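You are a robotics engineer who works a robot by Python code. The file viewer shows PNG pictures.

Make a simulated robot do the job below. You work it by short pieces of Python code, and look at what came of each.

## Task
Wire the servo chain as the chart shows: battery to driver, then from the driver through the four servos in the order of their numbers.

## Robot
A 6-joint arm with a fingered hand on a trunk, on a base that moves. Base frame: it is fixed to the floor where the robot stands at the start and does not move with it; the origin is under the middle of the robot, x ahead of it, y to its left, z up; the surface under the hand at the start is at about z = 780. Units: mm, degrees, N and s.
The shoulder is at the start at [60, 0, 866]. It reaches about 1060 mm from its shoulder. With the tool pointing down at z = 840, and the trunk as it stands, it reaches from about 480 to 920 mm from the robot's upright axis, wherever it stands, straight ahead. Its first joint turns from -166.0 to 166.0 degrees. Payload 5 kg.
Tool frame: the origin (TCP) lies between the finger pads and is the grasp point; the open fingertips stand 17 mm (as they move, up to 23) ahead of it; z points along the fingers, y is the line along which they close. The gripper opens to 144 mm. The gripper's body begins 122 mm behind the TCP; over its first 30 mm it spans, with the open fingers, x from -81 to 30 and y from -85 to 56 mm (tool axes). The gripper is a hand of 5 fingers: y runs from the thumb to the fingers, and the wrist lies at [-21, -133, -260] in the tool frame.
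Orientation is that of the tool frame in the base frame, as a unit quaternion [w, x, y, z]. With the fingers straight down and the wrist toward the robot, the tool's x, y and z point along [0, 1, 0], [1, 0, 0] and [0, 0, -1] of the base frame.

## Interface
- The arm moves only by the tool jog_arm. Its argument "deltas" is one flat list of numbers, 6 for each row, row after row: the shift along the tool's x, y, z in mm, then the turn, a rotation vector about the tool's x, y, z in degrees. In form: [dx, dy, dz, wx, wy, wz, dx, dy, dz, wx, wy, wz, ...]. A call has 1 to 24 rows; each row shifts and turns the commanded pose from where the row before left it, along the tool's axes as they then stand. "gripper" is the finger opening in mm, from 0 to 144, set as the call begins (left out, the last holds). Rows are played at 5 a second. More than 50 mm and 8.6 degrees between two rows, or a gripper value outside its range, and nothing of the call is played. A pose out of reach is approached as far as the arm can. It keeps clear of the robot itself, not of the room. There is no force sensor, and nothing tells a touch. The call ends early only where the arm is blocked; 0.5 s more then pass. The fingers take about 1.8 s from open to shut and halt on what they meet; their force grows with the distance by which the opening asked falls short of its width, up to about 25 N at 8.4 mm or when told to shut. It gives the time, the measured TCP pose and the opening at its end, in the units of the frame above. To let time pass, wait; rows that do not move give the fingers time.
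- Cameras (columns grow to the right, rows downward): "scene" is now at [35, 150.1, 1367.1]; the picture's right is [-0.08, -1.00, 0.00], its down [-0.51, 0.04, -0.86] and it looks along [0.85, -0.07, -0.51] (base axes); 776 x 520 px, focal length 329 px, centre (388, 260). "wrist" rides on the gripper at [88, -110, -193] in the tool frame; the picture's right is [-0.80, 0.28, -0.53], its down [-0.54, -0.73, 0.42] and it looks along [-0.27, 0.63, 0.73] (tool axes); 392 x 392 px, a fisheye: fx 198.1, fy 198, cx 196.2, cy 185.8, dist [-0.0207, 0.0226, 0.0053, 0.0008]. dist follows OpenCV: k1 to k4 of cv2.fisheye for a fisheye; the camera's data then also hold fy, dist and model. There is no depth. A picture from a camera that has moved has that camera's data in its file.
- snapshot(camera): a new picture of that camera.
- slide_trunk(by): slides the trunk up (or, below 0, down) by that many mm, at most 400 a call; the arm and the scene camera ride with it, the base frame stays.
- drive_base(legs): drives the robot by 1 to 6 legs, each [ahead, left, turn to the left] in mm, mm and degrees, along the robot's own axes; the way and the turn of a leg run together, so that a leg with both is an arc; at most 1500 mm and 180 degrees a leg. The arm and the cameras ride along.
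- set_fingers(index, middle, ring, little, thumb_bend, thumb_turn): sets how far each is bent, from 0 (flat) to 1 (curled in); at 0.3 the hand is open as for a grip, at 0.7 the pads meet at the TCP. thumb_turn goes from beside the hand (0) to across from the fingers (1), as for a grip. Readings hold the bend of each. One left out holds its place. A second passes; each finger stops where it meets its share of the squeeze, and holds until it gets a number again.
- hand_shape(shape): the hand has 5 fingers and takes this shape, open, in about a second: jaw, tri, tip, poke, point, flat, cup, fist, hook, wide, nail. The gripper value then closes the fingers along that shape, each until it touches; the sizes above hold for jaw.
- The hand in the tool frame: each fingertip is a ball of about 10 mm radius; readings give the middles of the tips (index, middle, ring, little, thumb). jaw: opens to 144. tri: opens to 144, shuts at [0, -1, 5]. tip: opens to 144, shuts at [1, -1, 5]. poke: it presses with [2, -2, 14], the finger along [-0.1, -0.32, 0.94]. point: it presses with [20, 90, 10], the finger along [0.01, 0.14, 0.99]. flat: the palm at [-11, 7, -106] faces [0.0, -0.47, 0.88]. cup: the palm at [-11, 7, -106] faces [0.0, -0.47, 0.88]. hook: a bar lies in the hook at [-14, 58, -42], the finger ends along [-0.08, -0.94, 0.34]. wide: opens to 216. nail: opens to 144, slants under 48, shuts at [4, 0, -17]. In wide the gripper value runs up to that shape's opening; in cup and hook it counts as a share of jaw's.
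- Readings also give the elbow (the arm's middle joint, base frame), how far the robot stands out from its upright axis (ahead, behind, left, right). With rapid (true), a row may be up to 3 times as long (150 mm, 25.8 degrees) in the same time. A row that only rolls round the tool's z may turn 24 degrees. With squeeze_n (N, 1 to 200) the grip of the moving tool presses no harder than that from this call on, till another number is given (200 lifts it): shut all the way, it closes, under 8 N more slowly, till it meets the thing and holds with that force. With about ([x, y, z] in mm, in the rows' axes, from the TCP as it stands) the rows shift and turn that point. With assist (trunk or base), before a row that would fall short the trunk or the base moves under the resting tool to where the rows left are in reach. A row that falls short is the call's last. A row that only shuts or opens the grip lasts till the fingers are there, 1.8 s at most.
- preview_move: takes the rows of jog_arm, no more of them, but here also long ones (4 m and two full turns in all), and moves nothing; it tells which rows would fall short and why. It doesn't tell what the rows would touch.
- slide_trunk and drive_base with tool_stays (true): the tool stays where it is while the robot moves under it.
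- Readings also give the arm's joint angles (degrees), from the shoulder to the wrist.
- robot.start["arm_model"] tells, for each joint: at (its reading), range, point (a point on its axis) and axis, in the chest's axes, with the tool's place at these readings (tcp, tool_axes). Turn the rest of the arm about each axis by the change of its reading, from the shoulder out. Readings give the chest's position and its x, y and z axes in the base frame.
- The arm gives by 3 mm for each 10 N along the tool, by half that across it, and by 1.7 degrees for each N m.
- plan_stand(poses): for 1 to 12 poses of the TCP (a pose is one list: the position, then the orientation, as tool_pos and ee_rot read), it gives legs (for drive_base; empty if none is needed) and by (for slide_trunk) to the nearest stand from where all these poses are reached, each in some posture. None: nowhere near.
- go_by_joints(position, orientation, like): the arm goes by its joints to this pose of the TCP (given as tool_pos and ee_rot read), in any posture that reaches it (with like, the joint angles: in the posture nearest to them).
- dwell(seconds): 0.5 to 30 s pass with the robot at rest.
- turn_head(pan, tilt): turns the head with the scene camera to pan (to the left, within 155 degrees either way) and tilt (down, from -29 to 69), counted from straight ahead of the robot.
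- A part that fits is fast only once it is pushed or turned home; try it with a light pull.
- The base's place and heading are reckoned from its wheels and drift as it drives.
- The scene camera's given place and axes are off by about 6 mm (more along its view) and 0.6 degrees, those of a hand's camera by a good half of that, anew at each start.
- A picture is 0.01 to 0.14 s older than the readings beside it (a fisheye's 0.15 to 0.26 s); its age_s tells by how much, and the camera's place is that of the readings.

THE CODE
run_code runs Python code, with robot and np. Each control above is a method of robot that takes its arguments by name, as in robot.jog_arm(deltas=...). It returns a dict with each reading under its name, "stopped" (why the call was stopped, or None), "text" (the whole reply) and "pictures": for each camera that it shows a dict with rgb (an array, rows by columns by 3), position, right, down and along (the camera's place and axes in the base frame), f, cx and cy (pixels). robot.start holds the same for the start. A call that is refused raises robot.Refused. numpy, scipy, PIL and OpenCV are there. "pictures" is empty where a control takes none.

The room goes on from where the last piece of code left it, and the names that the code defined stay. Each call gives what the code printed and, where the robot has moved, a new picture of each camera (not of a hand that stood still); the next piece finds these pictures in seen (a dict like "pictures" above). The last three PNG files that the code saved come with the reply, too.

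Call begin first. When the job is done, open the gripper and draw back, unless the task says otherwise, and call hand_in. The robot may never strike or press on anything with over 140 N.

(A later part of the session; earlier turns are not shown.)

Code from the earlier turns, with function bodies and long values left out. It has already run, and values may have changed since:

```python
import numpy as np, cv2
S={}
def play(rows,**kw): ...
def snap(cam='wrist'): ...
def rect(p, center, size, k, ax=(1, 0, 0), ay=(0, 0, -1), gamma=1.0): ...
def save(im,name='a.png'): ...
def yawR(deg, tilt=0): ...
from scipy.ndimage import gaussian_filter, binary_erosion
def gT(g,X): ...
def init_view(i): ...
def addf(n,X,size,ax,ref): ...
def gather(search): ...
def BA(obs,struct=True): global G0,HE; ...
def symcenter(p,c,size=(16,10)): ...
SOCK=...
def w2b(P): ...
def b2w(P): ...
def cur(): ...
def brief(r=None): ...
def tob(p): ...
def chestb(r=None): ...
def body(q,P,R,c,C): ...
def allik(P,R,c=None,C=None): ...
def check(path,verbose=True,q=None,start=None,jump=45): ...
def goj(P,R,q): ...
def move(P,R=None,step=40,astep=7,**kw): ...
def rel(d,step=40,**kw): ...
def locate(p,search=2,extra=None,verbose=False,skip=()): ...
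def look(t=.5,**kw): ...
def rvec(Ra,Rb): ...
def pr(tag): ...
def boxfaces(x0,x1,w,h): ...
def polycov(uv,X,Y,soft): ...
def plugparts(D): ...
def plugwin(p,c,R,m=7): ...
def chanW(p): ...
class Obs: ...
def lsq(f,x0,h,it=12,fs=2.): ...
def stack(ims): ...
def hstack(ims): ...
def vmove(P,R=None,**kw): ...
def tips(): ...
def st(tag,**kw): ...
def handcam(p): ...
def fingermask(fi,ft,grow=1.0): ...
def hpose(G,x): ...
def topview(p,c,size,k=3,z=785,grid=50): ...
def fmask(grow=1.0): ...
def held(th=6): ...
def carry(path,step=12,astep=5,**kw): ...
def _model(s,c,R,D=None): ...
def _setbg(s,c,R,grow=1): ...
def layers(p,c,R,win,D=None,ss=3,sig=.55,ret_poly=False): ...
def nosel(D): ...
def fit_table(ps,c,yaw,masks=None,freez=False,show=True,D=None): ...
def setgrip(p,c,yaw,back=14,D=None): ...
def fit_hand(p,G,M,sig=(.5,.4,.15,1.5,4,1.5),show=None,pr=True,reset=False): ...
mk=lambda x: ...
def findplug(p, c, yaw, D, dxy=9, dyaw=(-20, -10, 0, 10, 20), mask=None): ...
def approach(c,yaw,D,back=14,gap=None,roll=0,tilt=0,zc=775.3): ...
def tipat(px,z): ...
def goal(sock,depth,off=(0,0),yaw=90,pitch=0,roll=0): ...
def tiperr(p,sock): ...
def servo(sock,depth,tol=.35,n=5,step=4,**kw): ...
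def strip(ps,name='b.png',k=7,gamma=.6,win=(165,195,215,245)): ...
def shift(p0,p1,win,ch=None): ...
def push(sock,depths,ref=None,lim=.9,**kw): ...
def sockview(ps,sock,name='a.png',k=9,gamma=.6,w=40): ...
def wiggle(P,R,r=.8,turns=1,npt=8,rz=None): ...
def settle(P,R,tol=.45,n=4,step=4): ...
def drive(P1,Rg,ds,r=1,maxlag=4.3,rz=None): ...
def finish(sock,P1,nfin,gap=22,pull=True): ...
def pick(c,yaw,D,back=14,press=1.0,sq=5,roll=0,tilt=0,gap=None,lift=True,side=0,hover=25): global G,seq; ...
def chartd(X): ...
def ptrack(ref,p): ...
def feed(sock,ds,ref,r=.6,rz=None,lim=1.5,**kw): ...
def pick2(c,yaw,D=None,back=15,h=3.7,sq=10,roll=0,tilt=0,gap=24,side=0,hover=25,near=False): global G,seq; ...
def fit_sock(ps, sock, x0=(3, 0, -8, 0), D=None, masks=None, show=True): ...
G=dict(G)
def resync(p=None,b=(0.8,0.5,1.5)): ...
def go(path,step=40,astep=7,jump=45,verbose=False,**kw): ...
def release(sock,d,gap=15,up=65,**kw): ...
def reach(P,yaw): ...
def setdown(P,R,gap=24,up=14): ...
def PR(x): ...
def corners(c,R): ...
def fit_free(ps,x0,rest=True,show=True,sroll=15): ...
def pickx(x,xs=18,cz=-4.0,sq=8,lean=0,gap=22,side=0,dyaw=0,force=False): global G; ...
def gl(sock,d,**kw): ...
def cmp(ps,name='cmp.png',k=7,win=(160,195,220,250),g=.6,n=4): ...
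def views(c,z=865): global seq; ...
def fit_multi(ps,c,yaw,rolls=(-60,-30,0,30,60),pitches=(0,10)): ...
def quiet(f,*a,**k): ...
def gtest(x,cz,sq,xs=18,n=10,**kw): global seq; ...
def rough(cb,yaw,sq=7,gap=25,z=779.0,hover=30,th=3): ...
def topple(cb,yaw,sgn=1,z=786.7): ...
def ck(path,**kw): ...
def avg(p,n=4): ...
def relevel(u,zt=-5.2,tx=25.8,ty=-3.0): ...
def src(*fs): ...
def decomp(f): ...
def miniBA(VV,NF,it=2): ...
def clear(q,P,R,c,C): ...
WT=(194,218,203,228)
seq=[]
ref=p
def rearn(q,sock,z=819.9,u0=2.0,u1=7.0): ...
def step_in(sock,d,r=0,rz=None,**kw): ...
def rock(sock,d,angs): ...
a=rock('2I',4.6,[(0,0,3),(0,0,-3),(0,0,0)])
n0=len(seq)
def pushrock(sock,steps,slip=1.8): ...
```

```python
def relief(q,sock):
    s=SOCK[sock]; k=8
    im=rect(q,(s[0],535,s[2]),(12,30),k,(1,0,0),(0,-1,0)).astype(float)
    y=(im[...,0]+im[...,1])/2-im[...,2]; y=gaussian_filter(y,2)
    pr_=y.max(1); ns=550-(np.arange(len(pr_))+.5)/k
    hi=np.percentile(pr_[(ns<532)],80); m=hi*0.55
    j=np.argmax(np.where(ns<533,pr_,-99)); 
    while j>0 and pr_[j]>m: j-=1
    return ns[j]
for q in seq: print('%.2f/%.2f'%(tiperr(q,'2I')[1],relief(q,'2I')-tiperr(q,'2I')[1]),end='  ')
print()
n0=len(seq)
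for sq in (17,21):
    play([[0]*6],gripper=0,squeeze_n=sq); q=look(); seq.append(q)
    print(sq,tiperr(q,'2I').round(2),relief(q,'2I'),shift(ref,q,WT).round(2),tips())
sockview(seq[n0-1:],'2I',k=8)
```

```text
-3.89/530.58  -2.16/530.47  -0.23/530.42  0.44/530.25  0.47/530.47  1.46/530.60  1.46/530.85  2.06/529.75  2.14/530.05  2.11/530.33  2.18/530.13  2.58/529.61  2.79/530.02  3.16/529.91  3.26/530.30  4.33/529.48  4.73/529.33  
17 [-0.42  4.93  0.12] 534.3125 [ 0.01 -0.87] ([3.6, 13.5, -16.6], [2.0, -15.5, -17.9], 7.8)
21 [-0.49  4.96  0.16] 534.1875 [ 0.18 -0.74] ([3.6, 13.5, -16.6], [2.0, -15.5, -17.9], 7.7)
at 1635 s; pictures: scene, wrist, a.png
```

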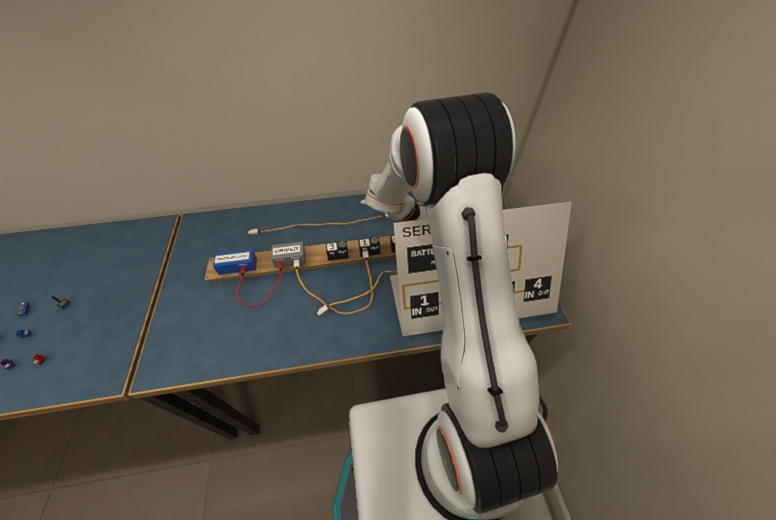

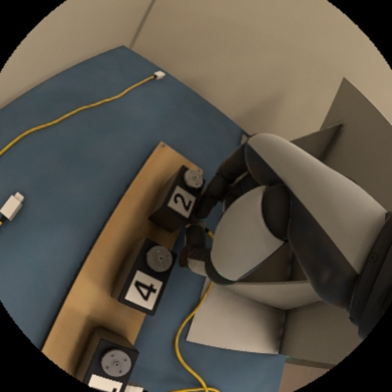

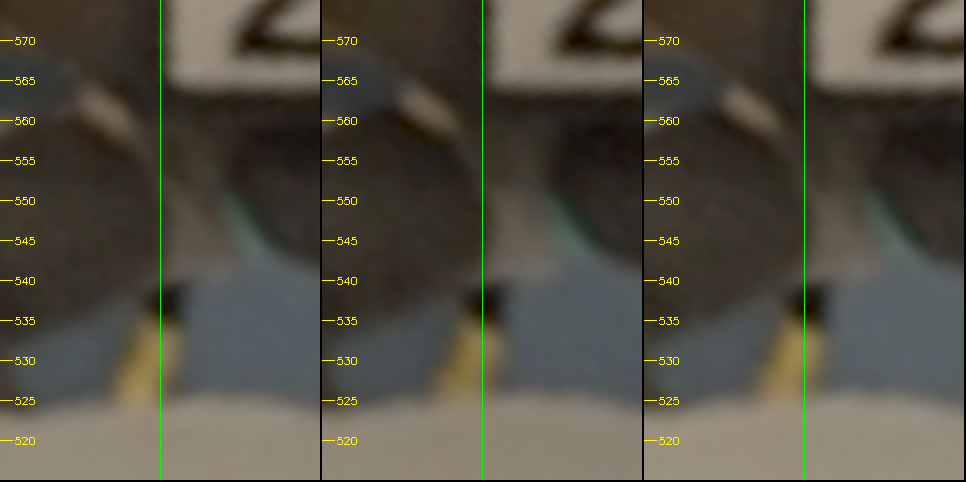

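```python
n0=len(seq)
def pushrock(sock,steps,r0=530.45,slip=2.5,lag=4.2,wig=0):
    for d,y_,p_,r_ in steps:
        P,R=goal(sock,d,yaw=90+y_,pitch=p_,roll=r_); vmove(P,R,step=1,astep=1.5)
        if wig: wiggle(P,R,wig,rz=0.6*wig)
        q=look(); seq.append(q); e=tiperr(q,sock); rd=relief(q,sock)-r0
        want=P+R@G['T']-SOCK[sock]
        S['bias']=S['bias']+0.3*(e-want)*np.array([1,0,1])
        print((d,y_,p_,r_),'tip',e.round(2),'depth %.2f'%rd,'tail',shift(ref,q,WT).round(2),tips())
        if e[1]-rd>slip or d-e[1]>lag or not held(3): print('stop'); return False
    return True
pushrock('2I',[(8.0,0,0,-3),(8.8,0,0,0),(9.6,0,0,-3),(10.4,0,0,0)])
sockview(seq[n0-1:],'2I',k=8)
```

```text
(8.0, 0, 0, -3) tip [-0.14  5.76  0.15] depth 4.49 tail [-0.21 -0.97] ([3.6, 13.5, -16.6], [2.0, -15.5, -17.9], 7.6)
(8.8, 0, 0, 0) tip [-0.02  7.26  0.27] depth 5.99 tail [ 0.05 -0.78] ([3.6, 13.5, -16.6], [2.0, -15.5, -17.9], 7.6)
(9.6, 0, 0, -3) tip [0.07 8.12 0.14] depth 7.61 tail [-0.3  -0.66] ([3.6, 13.5, -16.6], [2.0, -15.5, -17.9], 7.6)
(10.4, 0, 0, 0) tip [0.05 8.49 0.19] depth 7.86 tail [ 0.25 -0.6 ] ([3.6, 13.5, -16.6], [2.0, -15.5, -17.9], 7.6)
at 1641 s; pictures: scene, wrist, a.png
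```

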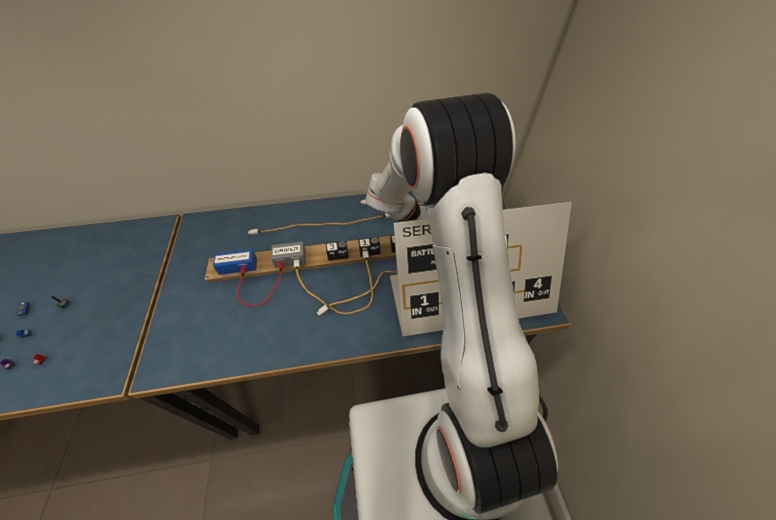

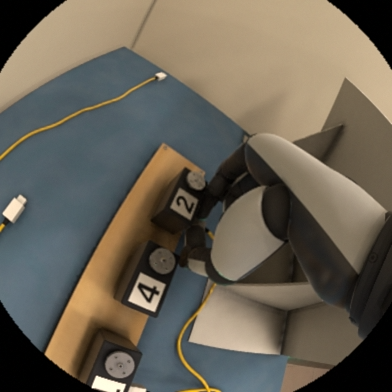

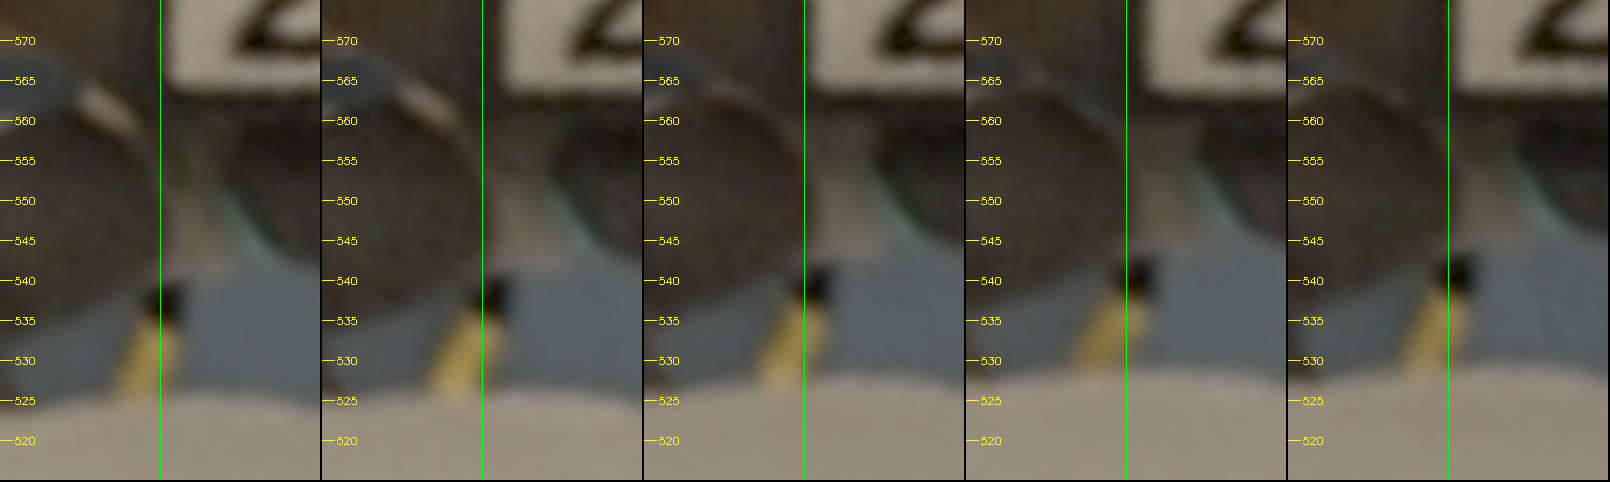

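```python
n0=len(seq)
pushrock('2I',[(11.2,0,0,-2),(11.8,0,0,0)])
sockview(seq[n0-1:],'2I',k=8,name='b.png')
release('2I',8.6,gap=17,up=60)
sockview(seq[-3:],'2I',k=8)
```

```text
(11.2, 0, 0, -2) tip [-0.04  8.53 -0.05] depth 7.74 tail [ 0.22 -0.85] ([3.6, 13.5, -16.6], [2.0, -15.5, -17.9], 7.6)
(11.8, 0, 0, 0) tip [-0.04  8.93  0.23] depth 7.74 tail [-0.04 -0.81] ([5.0, 12.8, -15.9], [2.0, -15.5, -17.9], 7.4)
eased [1237.36  551.58  807.98] [ 0.43 -0.15  0.1 ] ([5.0, 12.8, -15.9], [2.0, -15.5, -17.9], 7.4)
[-0.30065983  8.3715895   0.31467504]
open [1237.84  551.47  807.33] [ 0.34 -0.11  0.05] ([3.8, 18.1, -15.9], [3.6, -19.5, -17.8], 17.5)
up [1238.15  552.02  867.69] [ 0.39 -0.19  0.01] ([3.8, 18.1, -15.9], [3.6, -19.5, -17.8], 17.5)
at 1650 s; pictures: scene, wrist, b.png, a.png
```

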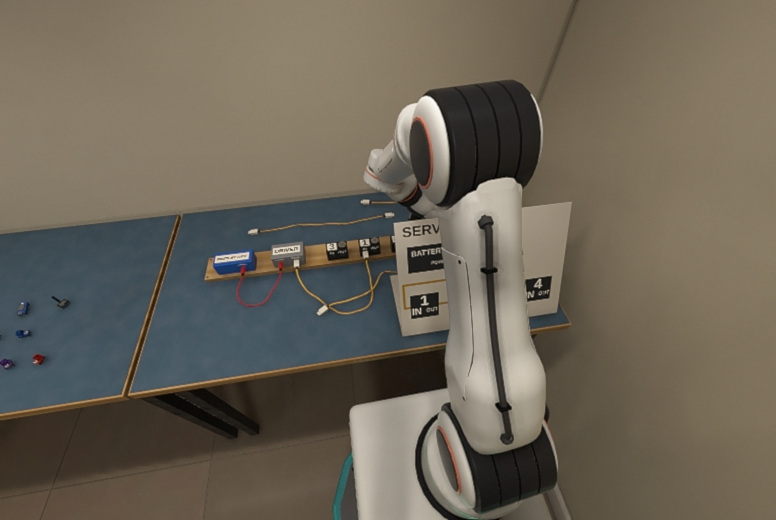

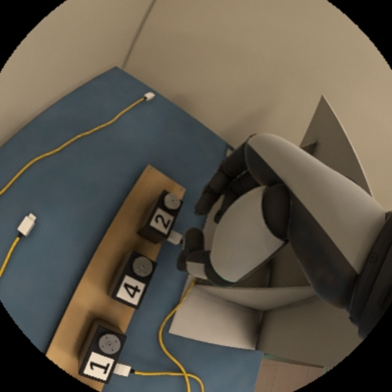

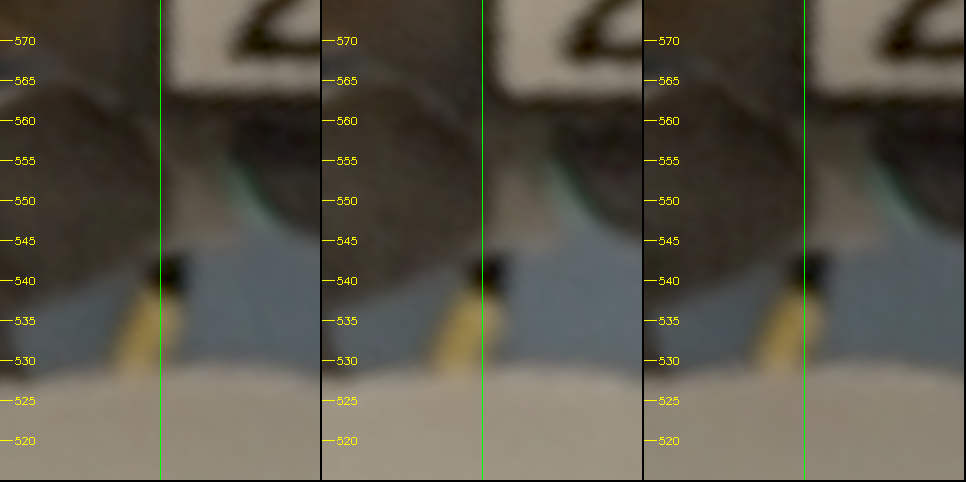

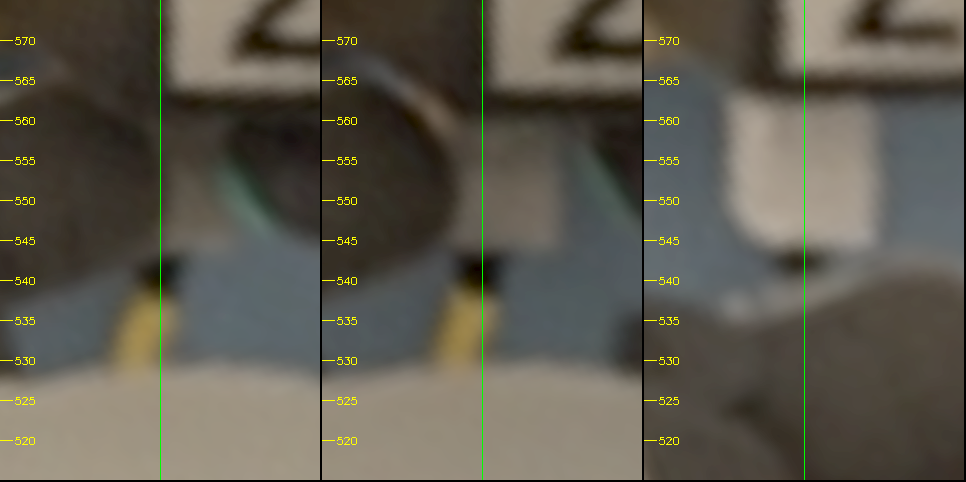

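```python
def verify(sock,views=None):
    u=SOCK[sock][0]; ps=[]
    for P,yaw in views or [((u+62,600,885),135),((u+46,600,885),150),((u+110,590,885),115)]:
        if go([(np.array(P)-S['bias'],yawR(yaw))],step=25): ps.append(st('v'))
    x=fit_sock(ps,sock,x0=(7,0,0,0),masks=[fmask(2)]*len(ps))
    sockview(ps,sock,k=8)
    return x,ps
go([(np.array((1260,580,890))-S['bias'],yawR(100))],step=20)
x,ps=verify('2I')
```

```text
v [1298.89  600.55  885.19] [ 0.24 -0.16  0.21] ([3.8, 18.1, -15.9], [3.6, -19.5, -17.8], 17.5)
v [1283.5   600.99  885.34] [0.16 0.09 0.24] ([3.8, 18.1, -15.9], [3.6, -19.5, -17.8], 17.5)
v [1347.59  590.56  884.48] [ 0.28 -0.06  0.04] ([3.8, 18.1, -15.9], [3.6, -19.5, -17.8], 17.5)
2I depth 6.92 yaw 0.7 pitch -2.9 roll 2.1 off -0.30 0.37
at 1656 s; pictures: scene, wrist, f.png, a.png
```

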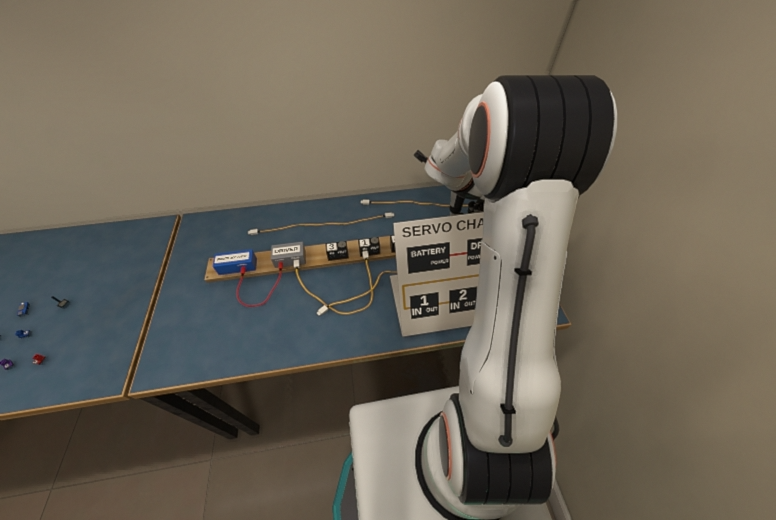

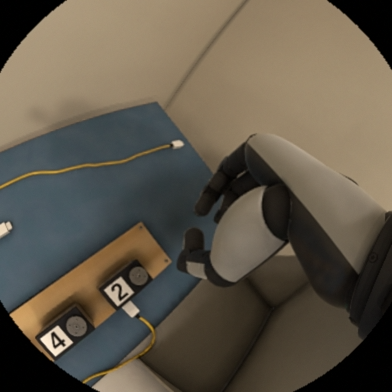

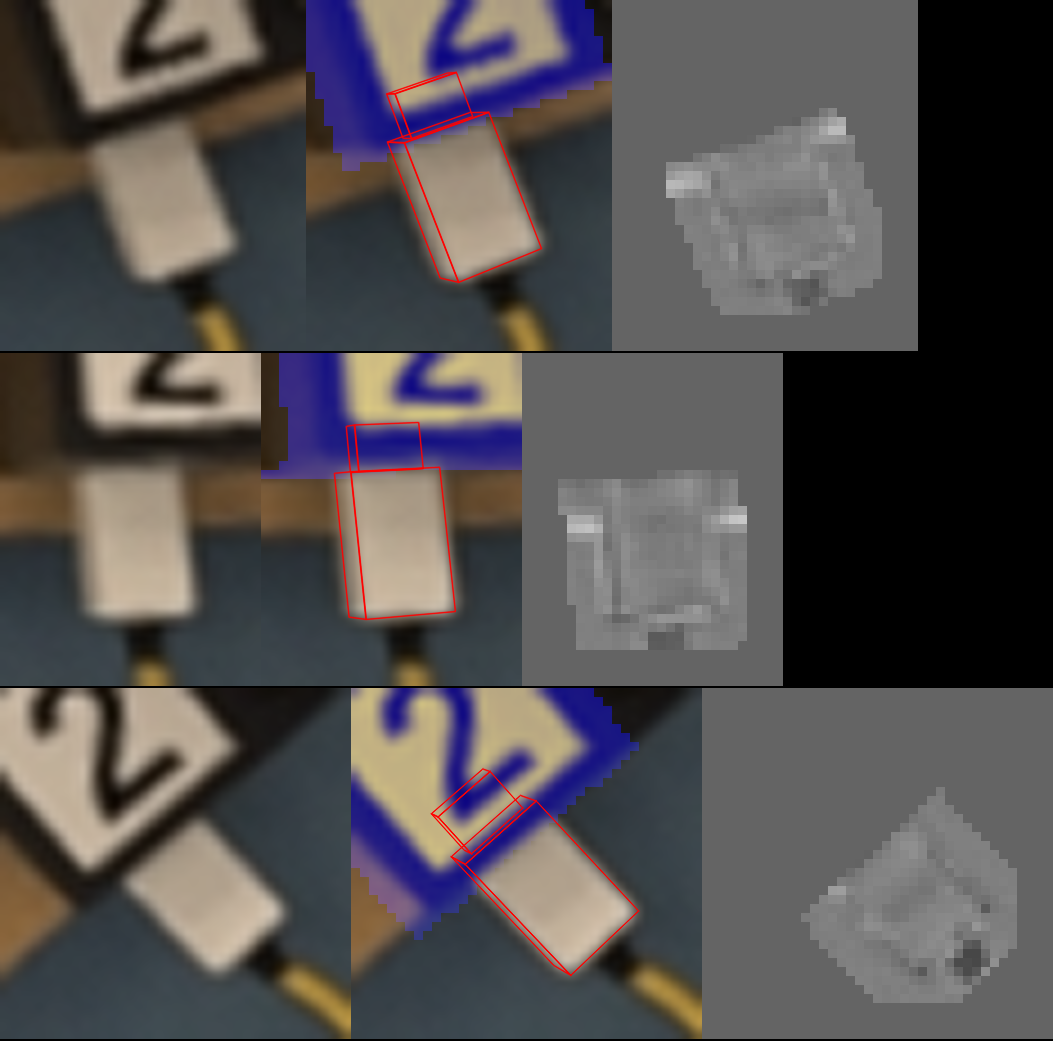

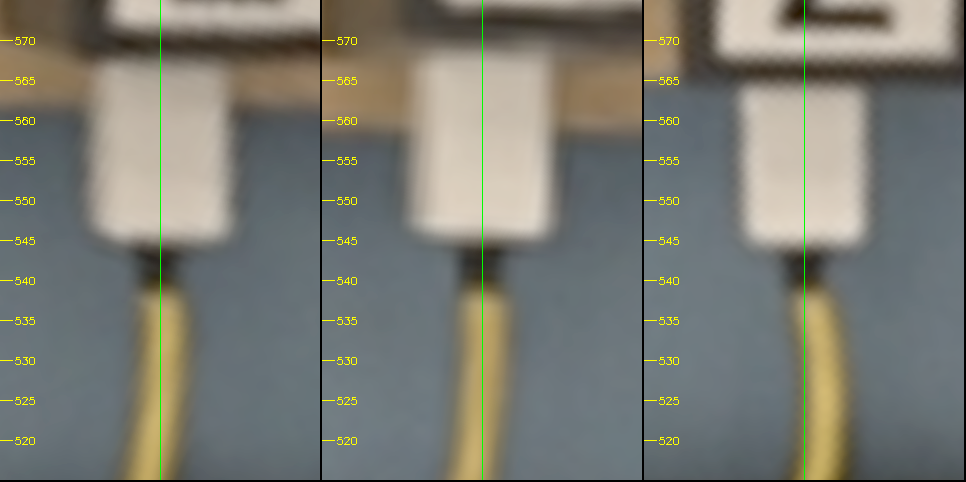

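```python
seq=[]
print(go([(np.array((1200,590,900))-S['bias'],yawR(115)),(np.array((1030,560,900))-S['bias'],yawR(135)),(np.array((960,490,880))-S['bias'],yawR(160))],step=30))
p=st('v'); S['bias']=p['Pv']-S['cmd'][0]
s=snap('scene')
save(topview(p,(1000,470),(400,260),k=3.5,z=783,grid=50),'a.png')
save(cv2.resize(s['rgb'][220:350,230:430],None,fx=6,fy=6,interpolation=cv2.INTER_CUBIC),'b.png')
```

```text
True
v [961.89 488.79 880.84] [0.24 0.11 0.34] ([3.8, 18.1, -15.9], [3.6, -19.5, -17.8], 17.5)
at 1662 s; pictures: scene, wrist, a.png, b.png
```

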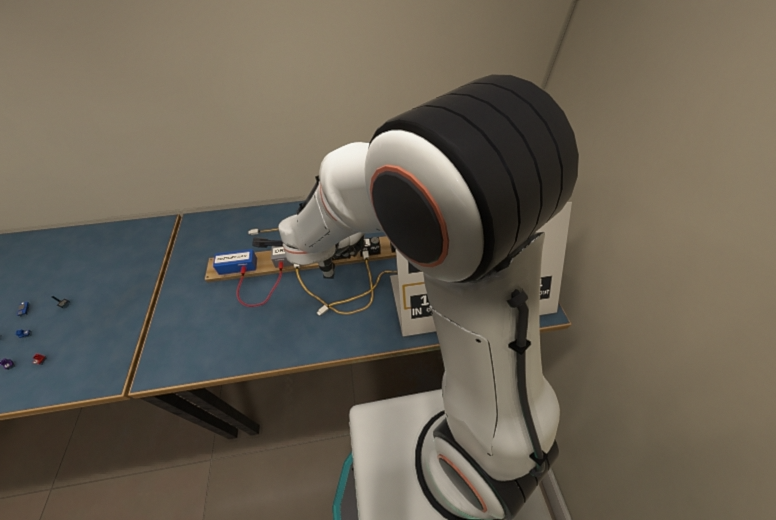

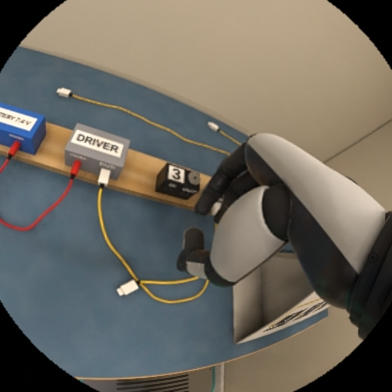

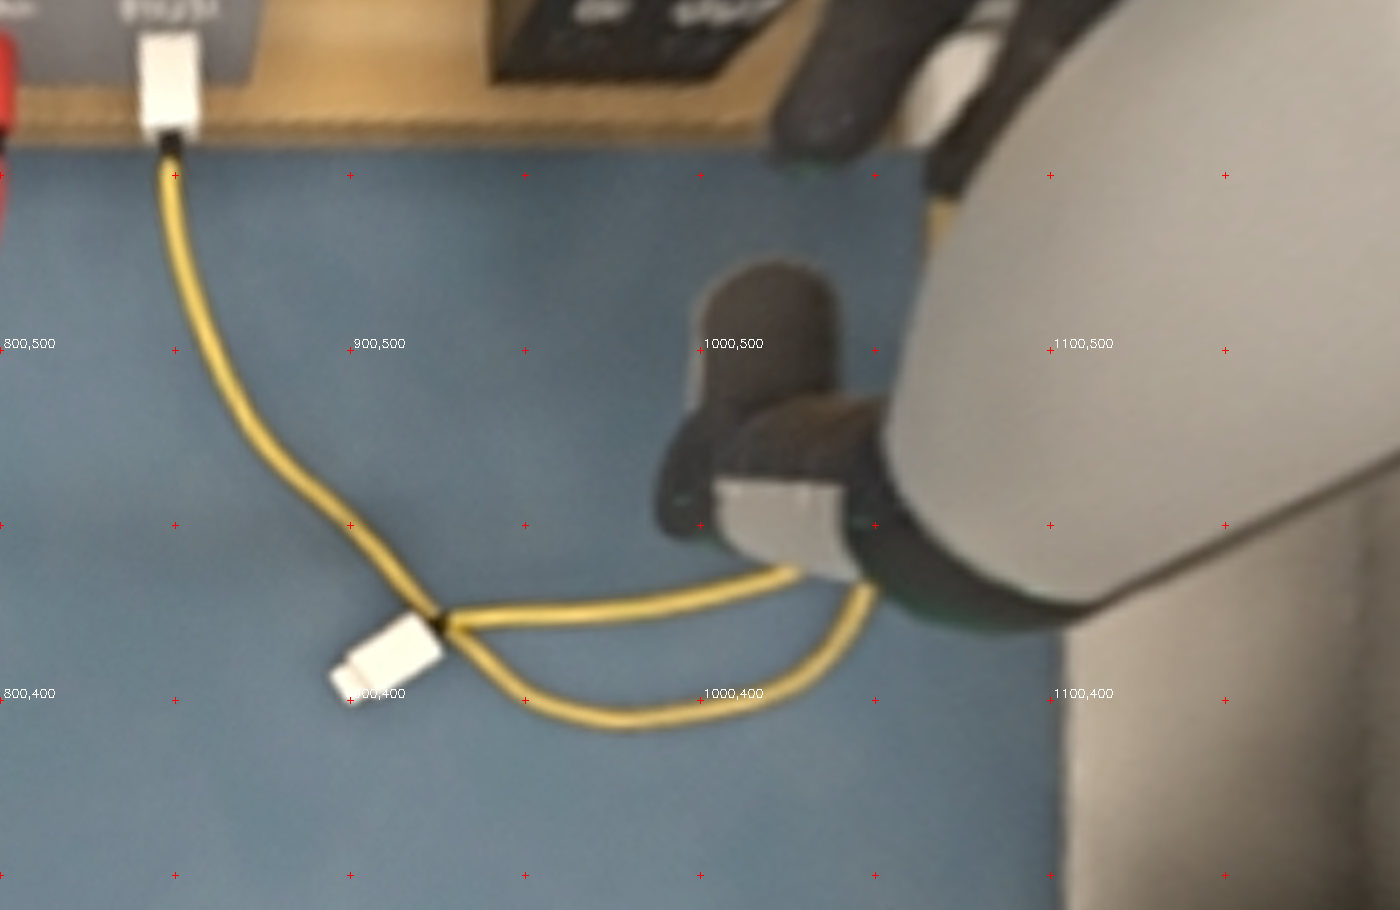

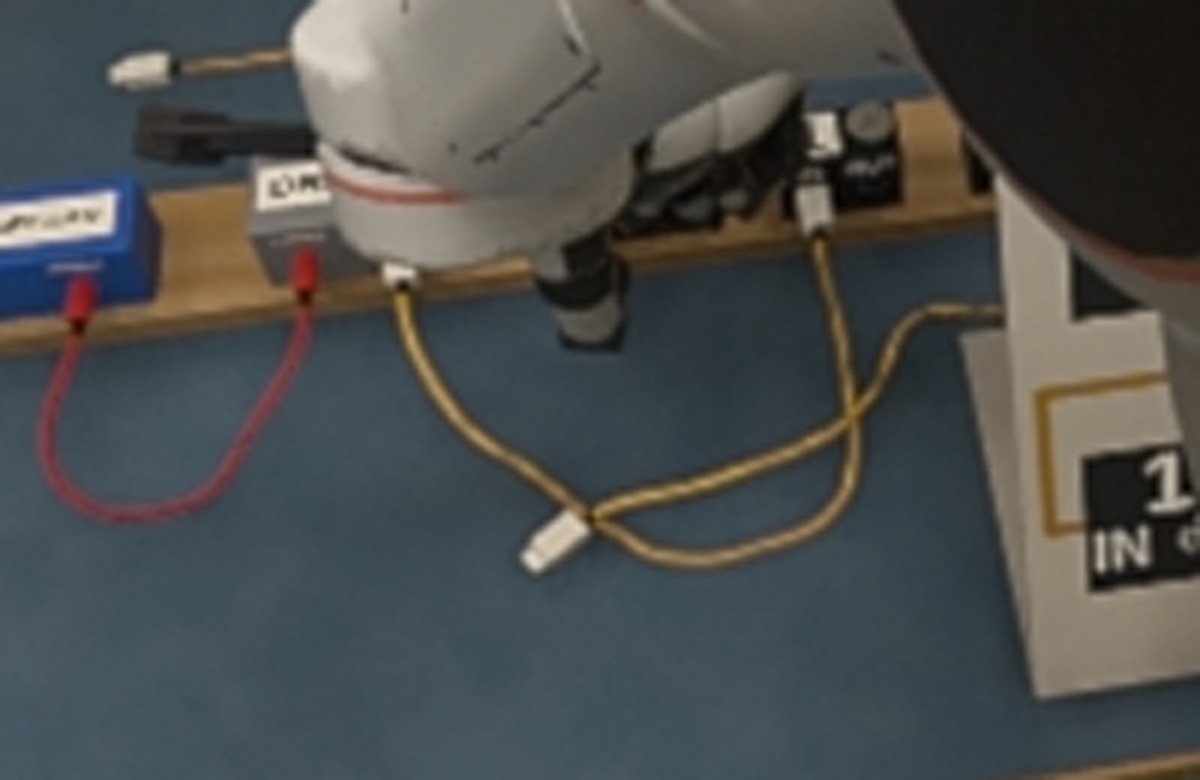

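```python
pA=p
print(go([(np.array((925,425,835))-S['bias'],yawR(190))],step=20,gripper=24))
p=st('v'); S['bias']=p['Pv']-S['cmd'][0]
x=fit_free([pA,p],(903,407,783.1,212,0,0))
for yw in (200,205,210):
    print(yw,ck([((915,414,800),yawR(yw)),((915,414,778),yawR(yw))]))
```

```text
True
v [925.28 424.12 833.55] [ 0.08 -0.16  0.05] ([3.2, 22.1, -16.8], [2.8, -22.8, -16.7], 21.5)
free [ 9.0306e+02  4.0680e+02  7.8308e+02  2.1335e+02  4.5600e+00 -8.1000e-01] zmin 778.99
200 (False, ['[915. 414. 800.] q [ -30.   19.  139. -162.   19.  162.] err 0.0 jump 38', '  [915. 414. 778.] q [ -30.   23.  138. -164.   22.  162.] err 2.1 jump 4', "  {'table': (26, 'knuckles'), 'board': (69, 'knuckles'), 'wall': (358, 'knuckles'), 'rwall': (328, 'upper'), 'chart': (91, 'palm')} False"])
205 (False, ['[915. 414. 800.] q [ -30.   19.  139. -164.   17.  160.] err 7.6 jump 39', '  [915. 414. 778.] q [ -30.   23.  138. -164.   20.  159.] err 10.6 jump 4', "  {'table': (26, 'knuckles'), 'board': (68, 'knuckles'), 'wall': (357, 'knuckles'), 'rwall': (328, 'upper'), 'chart': (86, 'palm')} False"])
210 (False, ['[915. 414. 800.] q [ -30.   19.  138. -164.   14.  157.] err 16.0 jump 36', '  [915. 414. 778.] q [ -30.   23.  137. -164.   17.  156.] err 19.0 jump 4', "  {'table': (26, 'knuckles'), 'board': (67, 'knuckles'), 'wall': (353, 'knuckles'), 'rwall': (328, 'upper'), 'chart': (81, 'palm')} False"])
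at 1664 s; pictures: scene, wrist, f.png
```

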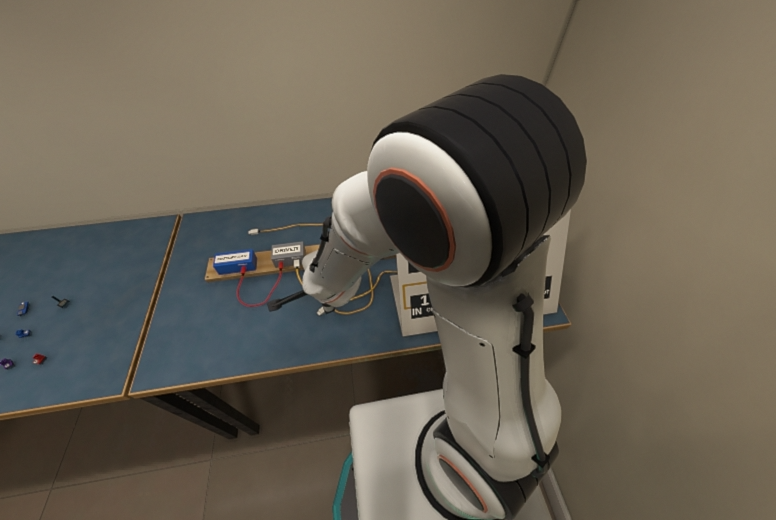

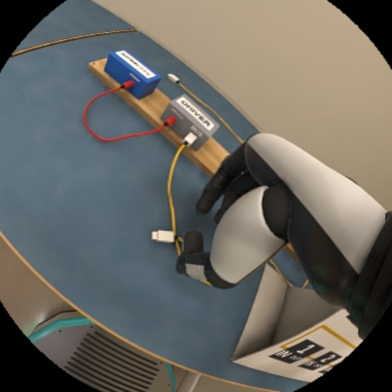

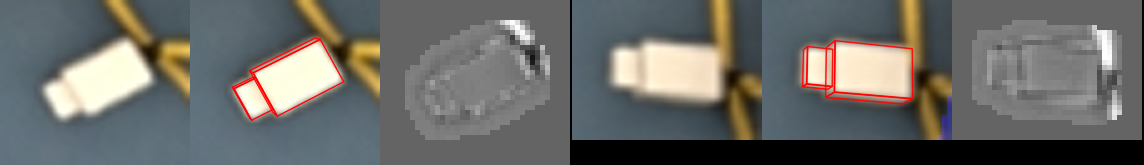

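```python
seq=[]
cb=np.array((903.06,406.8))+8*np.array((0.835,0.55))
ok=rough(cb,196,sq=7,gap=23,z=778.6)
print(ok)
cmp(seq,'a.png',k=6,n=3)
```

```text
hov [913.58 412.31 807.61] [-0.01  0.08  0.29] ([3.2, 22.1, -16.8], [2.8, -22.8, -16.7], 21.5)
pre [912.78 414.6  788.81] [0.09 0.05 0.34] ([3.2, 22.1, -16.8], [2.8, -22.8, -16.7], 21.5)
down [914.26 412.07 779.47] [0.07 0.07 0.24] ([3.2, 22.1, -16.8], [2.8, -22.8, -16.7], 21.5)
shut [914.09 412.4  779.74] [0.07 0.07 0.23] ([4.1, 12.9, -16.4], [3.3, -16.1, -18.5], 7.7)
up [914.04 412.44 792.8 ] [0.13 0.07 0.28] ([4.3, 13.1, -15.7], [3.3, -16.1, -18.5], 7.4)
True
at 1673 s; pictures: scene, wrist, a.png
```

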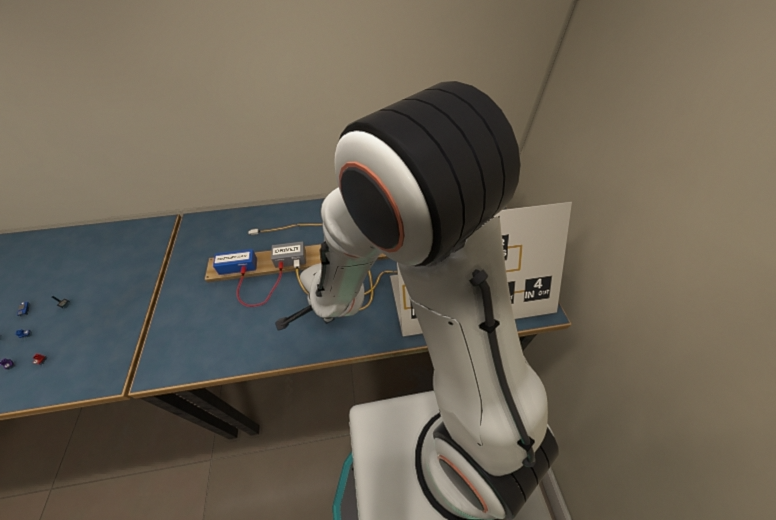

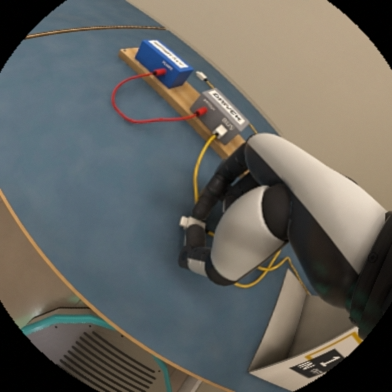

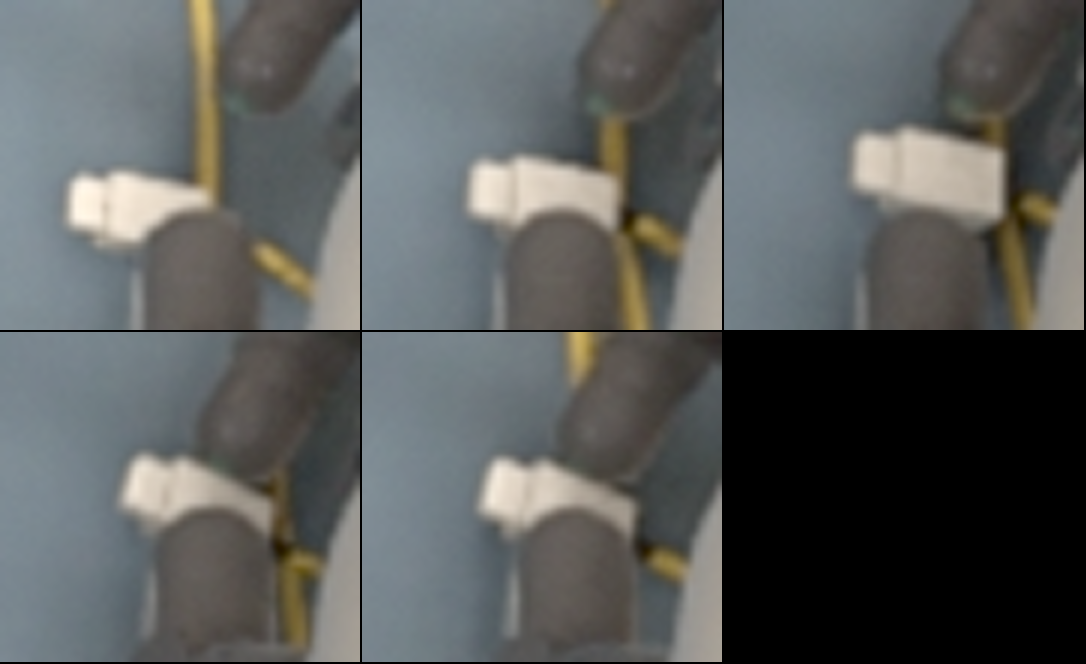

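```python
seq=[]; S['th']=3
ok=carry([((922,450,796),yawR(175)),((945,485,796),yawR(150)),((975,500,792),yawR(125))],step=12)
print(ok)
if ok:
    p=setdown((975,500,779.6),yawR(125),gap=22,up=30)
    go([(np.array((1000,500,850))-S['bias'],yawR(115))],step=15); p2=st('v')
    save(topview(p2,(1020,480),(300,220),k=4,z=783,grid=50),'a.png')
    cmp(seq,'b.png',k=6,n=3)
```

```text
True
pre [974.3  500.23 788.29] [0.21 0.12 0.33] ([4.3, 13.1, -15.7], [3.3, -16.1, -18.5], 7.2)
open [974.75 499.74 809.44] [0.17 0.11 0.3 ] ([4.1, 21.5, -15.0], [2.4, -22.7, -18.0], 22.2)
v [1001.13  499.97  850.28] [0.2  0.13 0.55] ([4.1, 21.5, -15.0], [2.4, -22.7, -18.0], 22.2)
at 1685 s; pictures: scene, wrist, a.png, b.png
```

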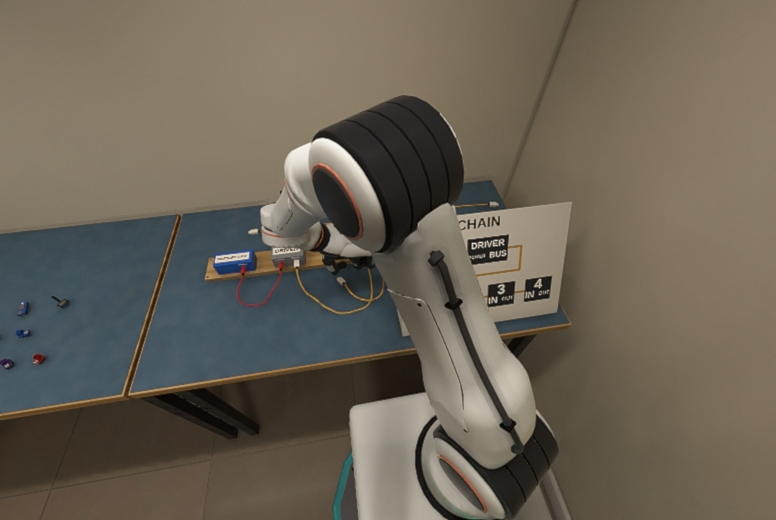

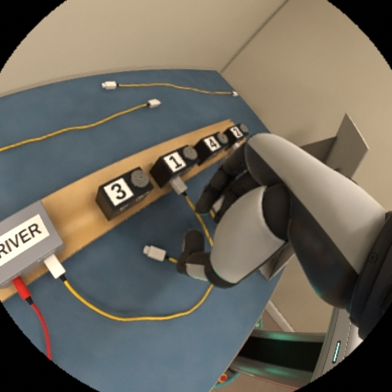

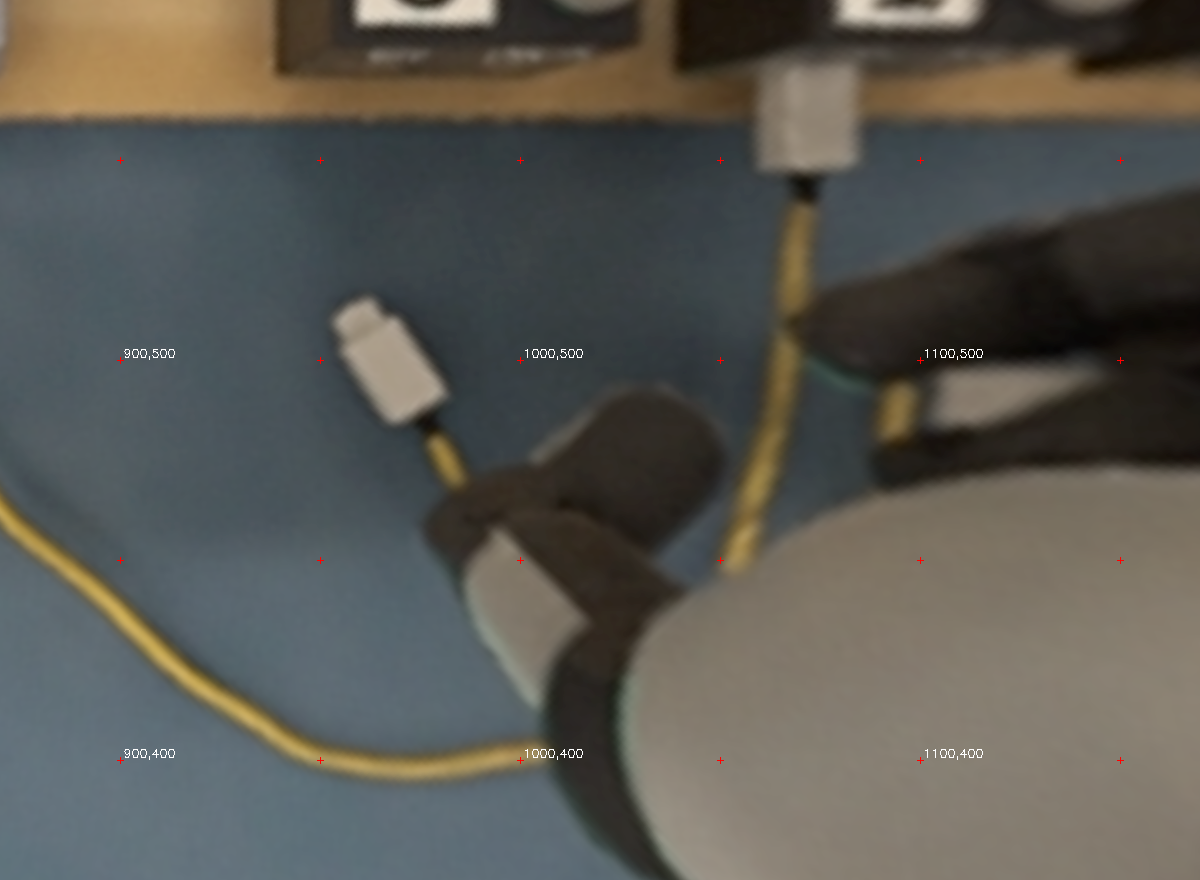

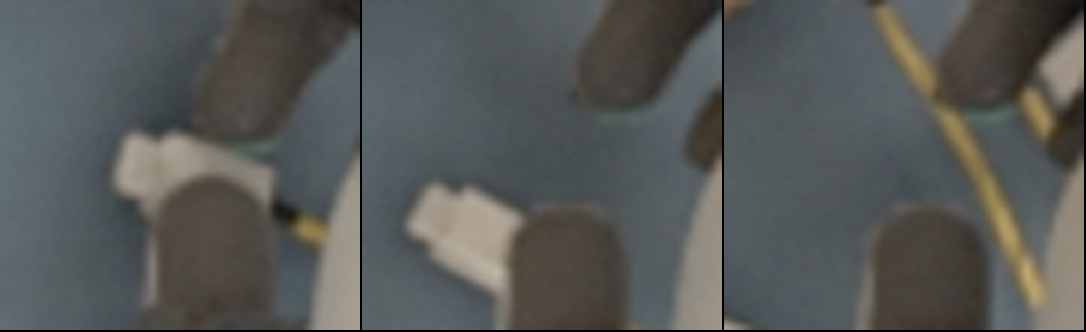

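```python
xB=fit_free([p,p2],(962,507,783.1,123,0,0),show=False)
Rg=yawR(90)
print(go([(np.array((960,560,880))-S['bias'],yawR(95)),(np.array((900,590,865))-S['bias'],Rg)],step=20,gripper=8))
p=st('v'); S['bias']=p['Pv']-S['cmd'][0]
save(topview(p,(870,595),(120,90),k=9,z=838,grid=10),'a.png')
```

```text
free [961.37 507.03 783.28 121.24  10.2    2.45] zmin 779.05
True
v [899.6  589.19 864.65] [0.22 0.11 0.19] ([5.2, 14.6, -16.4], [3.0, -14.9, -18.4], 8.6)
at 1688 s; pictures: scene, wrist, a.png
```

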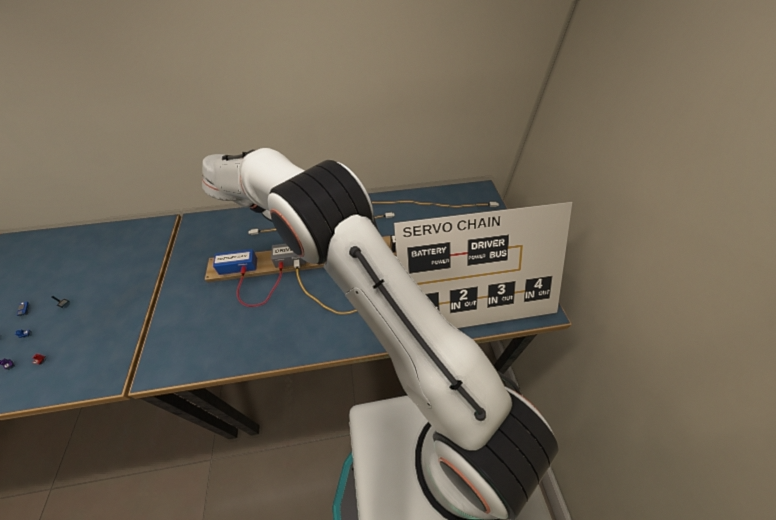

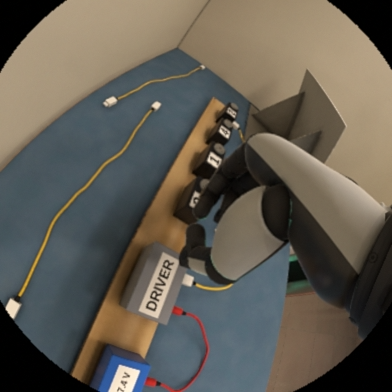

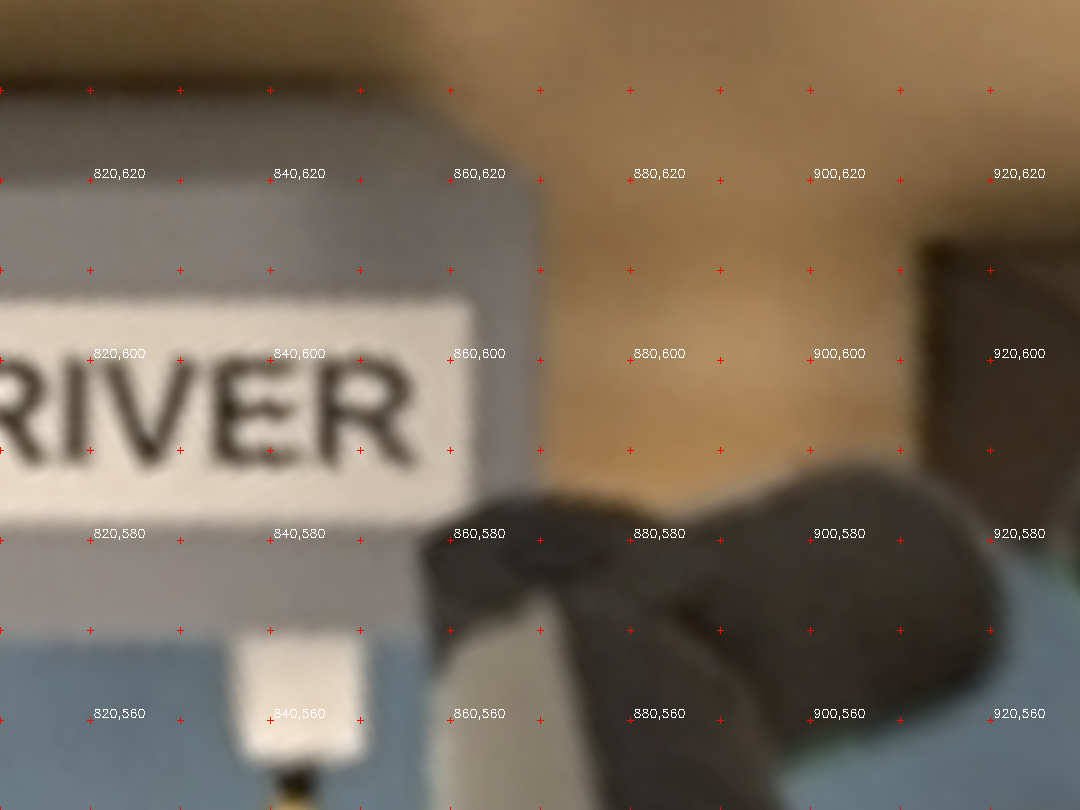

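```python
def touchdown(u,n,zs,win,R=None):
    R=Rg if R is None else R
    vmove((u,n,zs[0]+3),R,step=8); p=look(); S['bias']=p['Pv']-S['cmd'][0]
    vmove((u,n,zs[0]),R,step=3); r0=look(); S['bias']=S['bias']+0.5*(r0['Pv']-np.array((u,n,zs[0])))
    for z in zs[1:]:
        vmove((u,n,z),R,step=2); p=look(); sh=shift(r0,p,win)
        print(round(z,1),p['Pv'].round(2),p['nf'],sh.round(2),tips())
        if p['Pv'][2]-z>1.1 or np.hypot(*sh)>0.8: break
    rel((0,0,6),step=3)
    return p
WTH=(180,244,205,272)
p=touchdown(893.3,590,np.arange(835,822,-1.0),WTH)
```

```text
834.0 [894.4  590.01 833.38] 5 [-0.01  0.  ] ([5.2, 14.6, -16.4], [3.0, -14.9, -18.4], 8.6)
833.0 [893.28 589.96 833.3 ] 5 [ 0.02 -0.09] ([5.2, 14.6, -16.4], [3.0, -14.9, -18.4], 8.6)
832.0 [893.24 589.46 832.  ] 4 [ 0.   -0.15] ([5.2, 14.6, -16.4], [3.0, -14.9, -18.4], 8.6)
831.0 [893.1  589.27 831.56] 4 [-0.11  0.06] ([5.2, 14.6, -16.4], [3.0, -14.9, -18.4], 8.8)
830.0 [892.99 590.07 831.56] 5 [ 0.43 -0.06] ([5.2, 14.6, -16.4], [3.0, -14.9, -18.4], 8.7)
at 1697 s; pictures: scene, wrist
```

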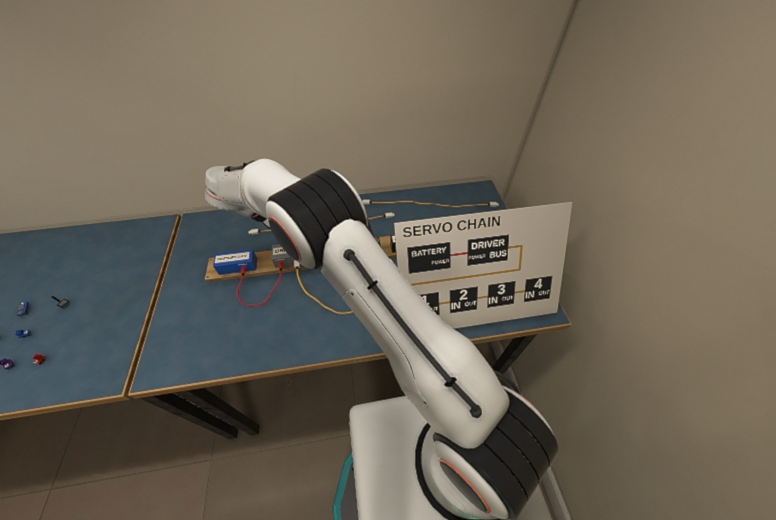

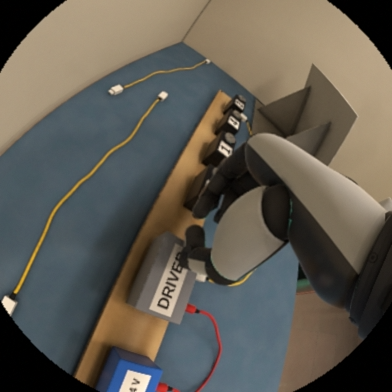

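```python
vmove((900,608,845),Rg,step=8)
p=touchdown(907.3,611,np.arange(834,820,-1.0),WTH)
vmove((900,608,845),Rg,step=8)
p=touchdown(900.3,611,np.arange(834,820,-1.0),WTH)
vmove((900,608,850),Rg,step=8)
```

```text
833.0 [906.87 611.78 833.65] 3 [-0.01 -0.01] ([5.2, 14.6, -16.4], [2.8, -15.4, -18.4], 9.2)
832.0 [907.78 611.38 832.65] 3 [-0.    0.02] ([5.2, 14.6, -16.4], [2.8, -15.4, -18.4], 9.2)
831.0 [907.68 611.09 831.38] 3 [-0.01  0.02] ([5.2, 14.6, -16.4], [2.8, -15.4, -18.4], 9.2)
830.0 [907.61 611.03 830.58] 3 [0.   0.03] ([5.2, 14.6, -16.4], [2.8, -15.4, -18.4], 9.2)
829.0 [907.75 611.68 829.13] 3 [0.05 0.11] ([5.2, 14.6, -16.4], [2.8, -15.4, -18.4], 9.2)
828.0 [907.65 611.3  827.92] 3 [0.1  0.09] ([5.2, 14.6, -16.4], [2.8, -15.4, -18.4], 9.2)
827.0 [907.5  611.26 827.52] 3 [0.12 0.01] ([5.2, 14.6, -16.4], [3.4, -15.4, -17.8], 9.2)
826.0 [907.44 611.87 827.63] 3 [ 0.07 -0.56] ([5.2, 14.6, -16.4], [3.4, -15.4, -17.8], 8.3)
833.0 [899.59 611.23 832.92] 3 [0.09 0.01] ([5.2, 14.6, -16.4], [2.7, -15.7, -17.9], 8.6)
832.0 [900.45 610.69 831.43] 3 [0.12 0.07] ([5.2, 14.6, -16.4], [2.7, -15.7, -17.9], 8.6)
831.0 [900.34 610.44 830.23] 3 [0.12 0.06] ([5.2, 14.6, -16.4], [2.7, -15.7, -17.9], 9.0)
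830.0 [900.39 611.18 829.9 ] 3 [0.32 0.04] ([5.2, 14.6, -16.4], [2.7, -15.7, -17.9], 9.1)
829.0 [900.22 610.95 829.4 ] 3 [ 0.39 -0.77] ([5.2, 14.6, -16.4], [2.4, -13.9, -17.4], 8.0)
at 1720 s; pictures: scene, wrist
```

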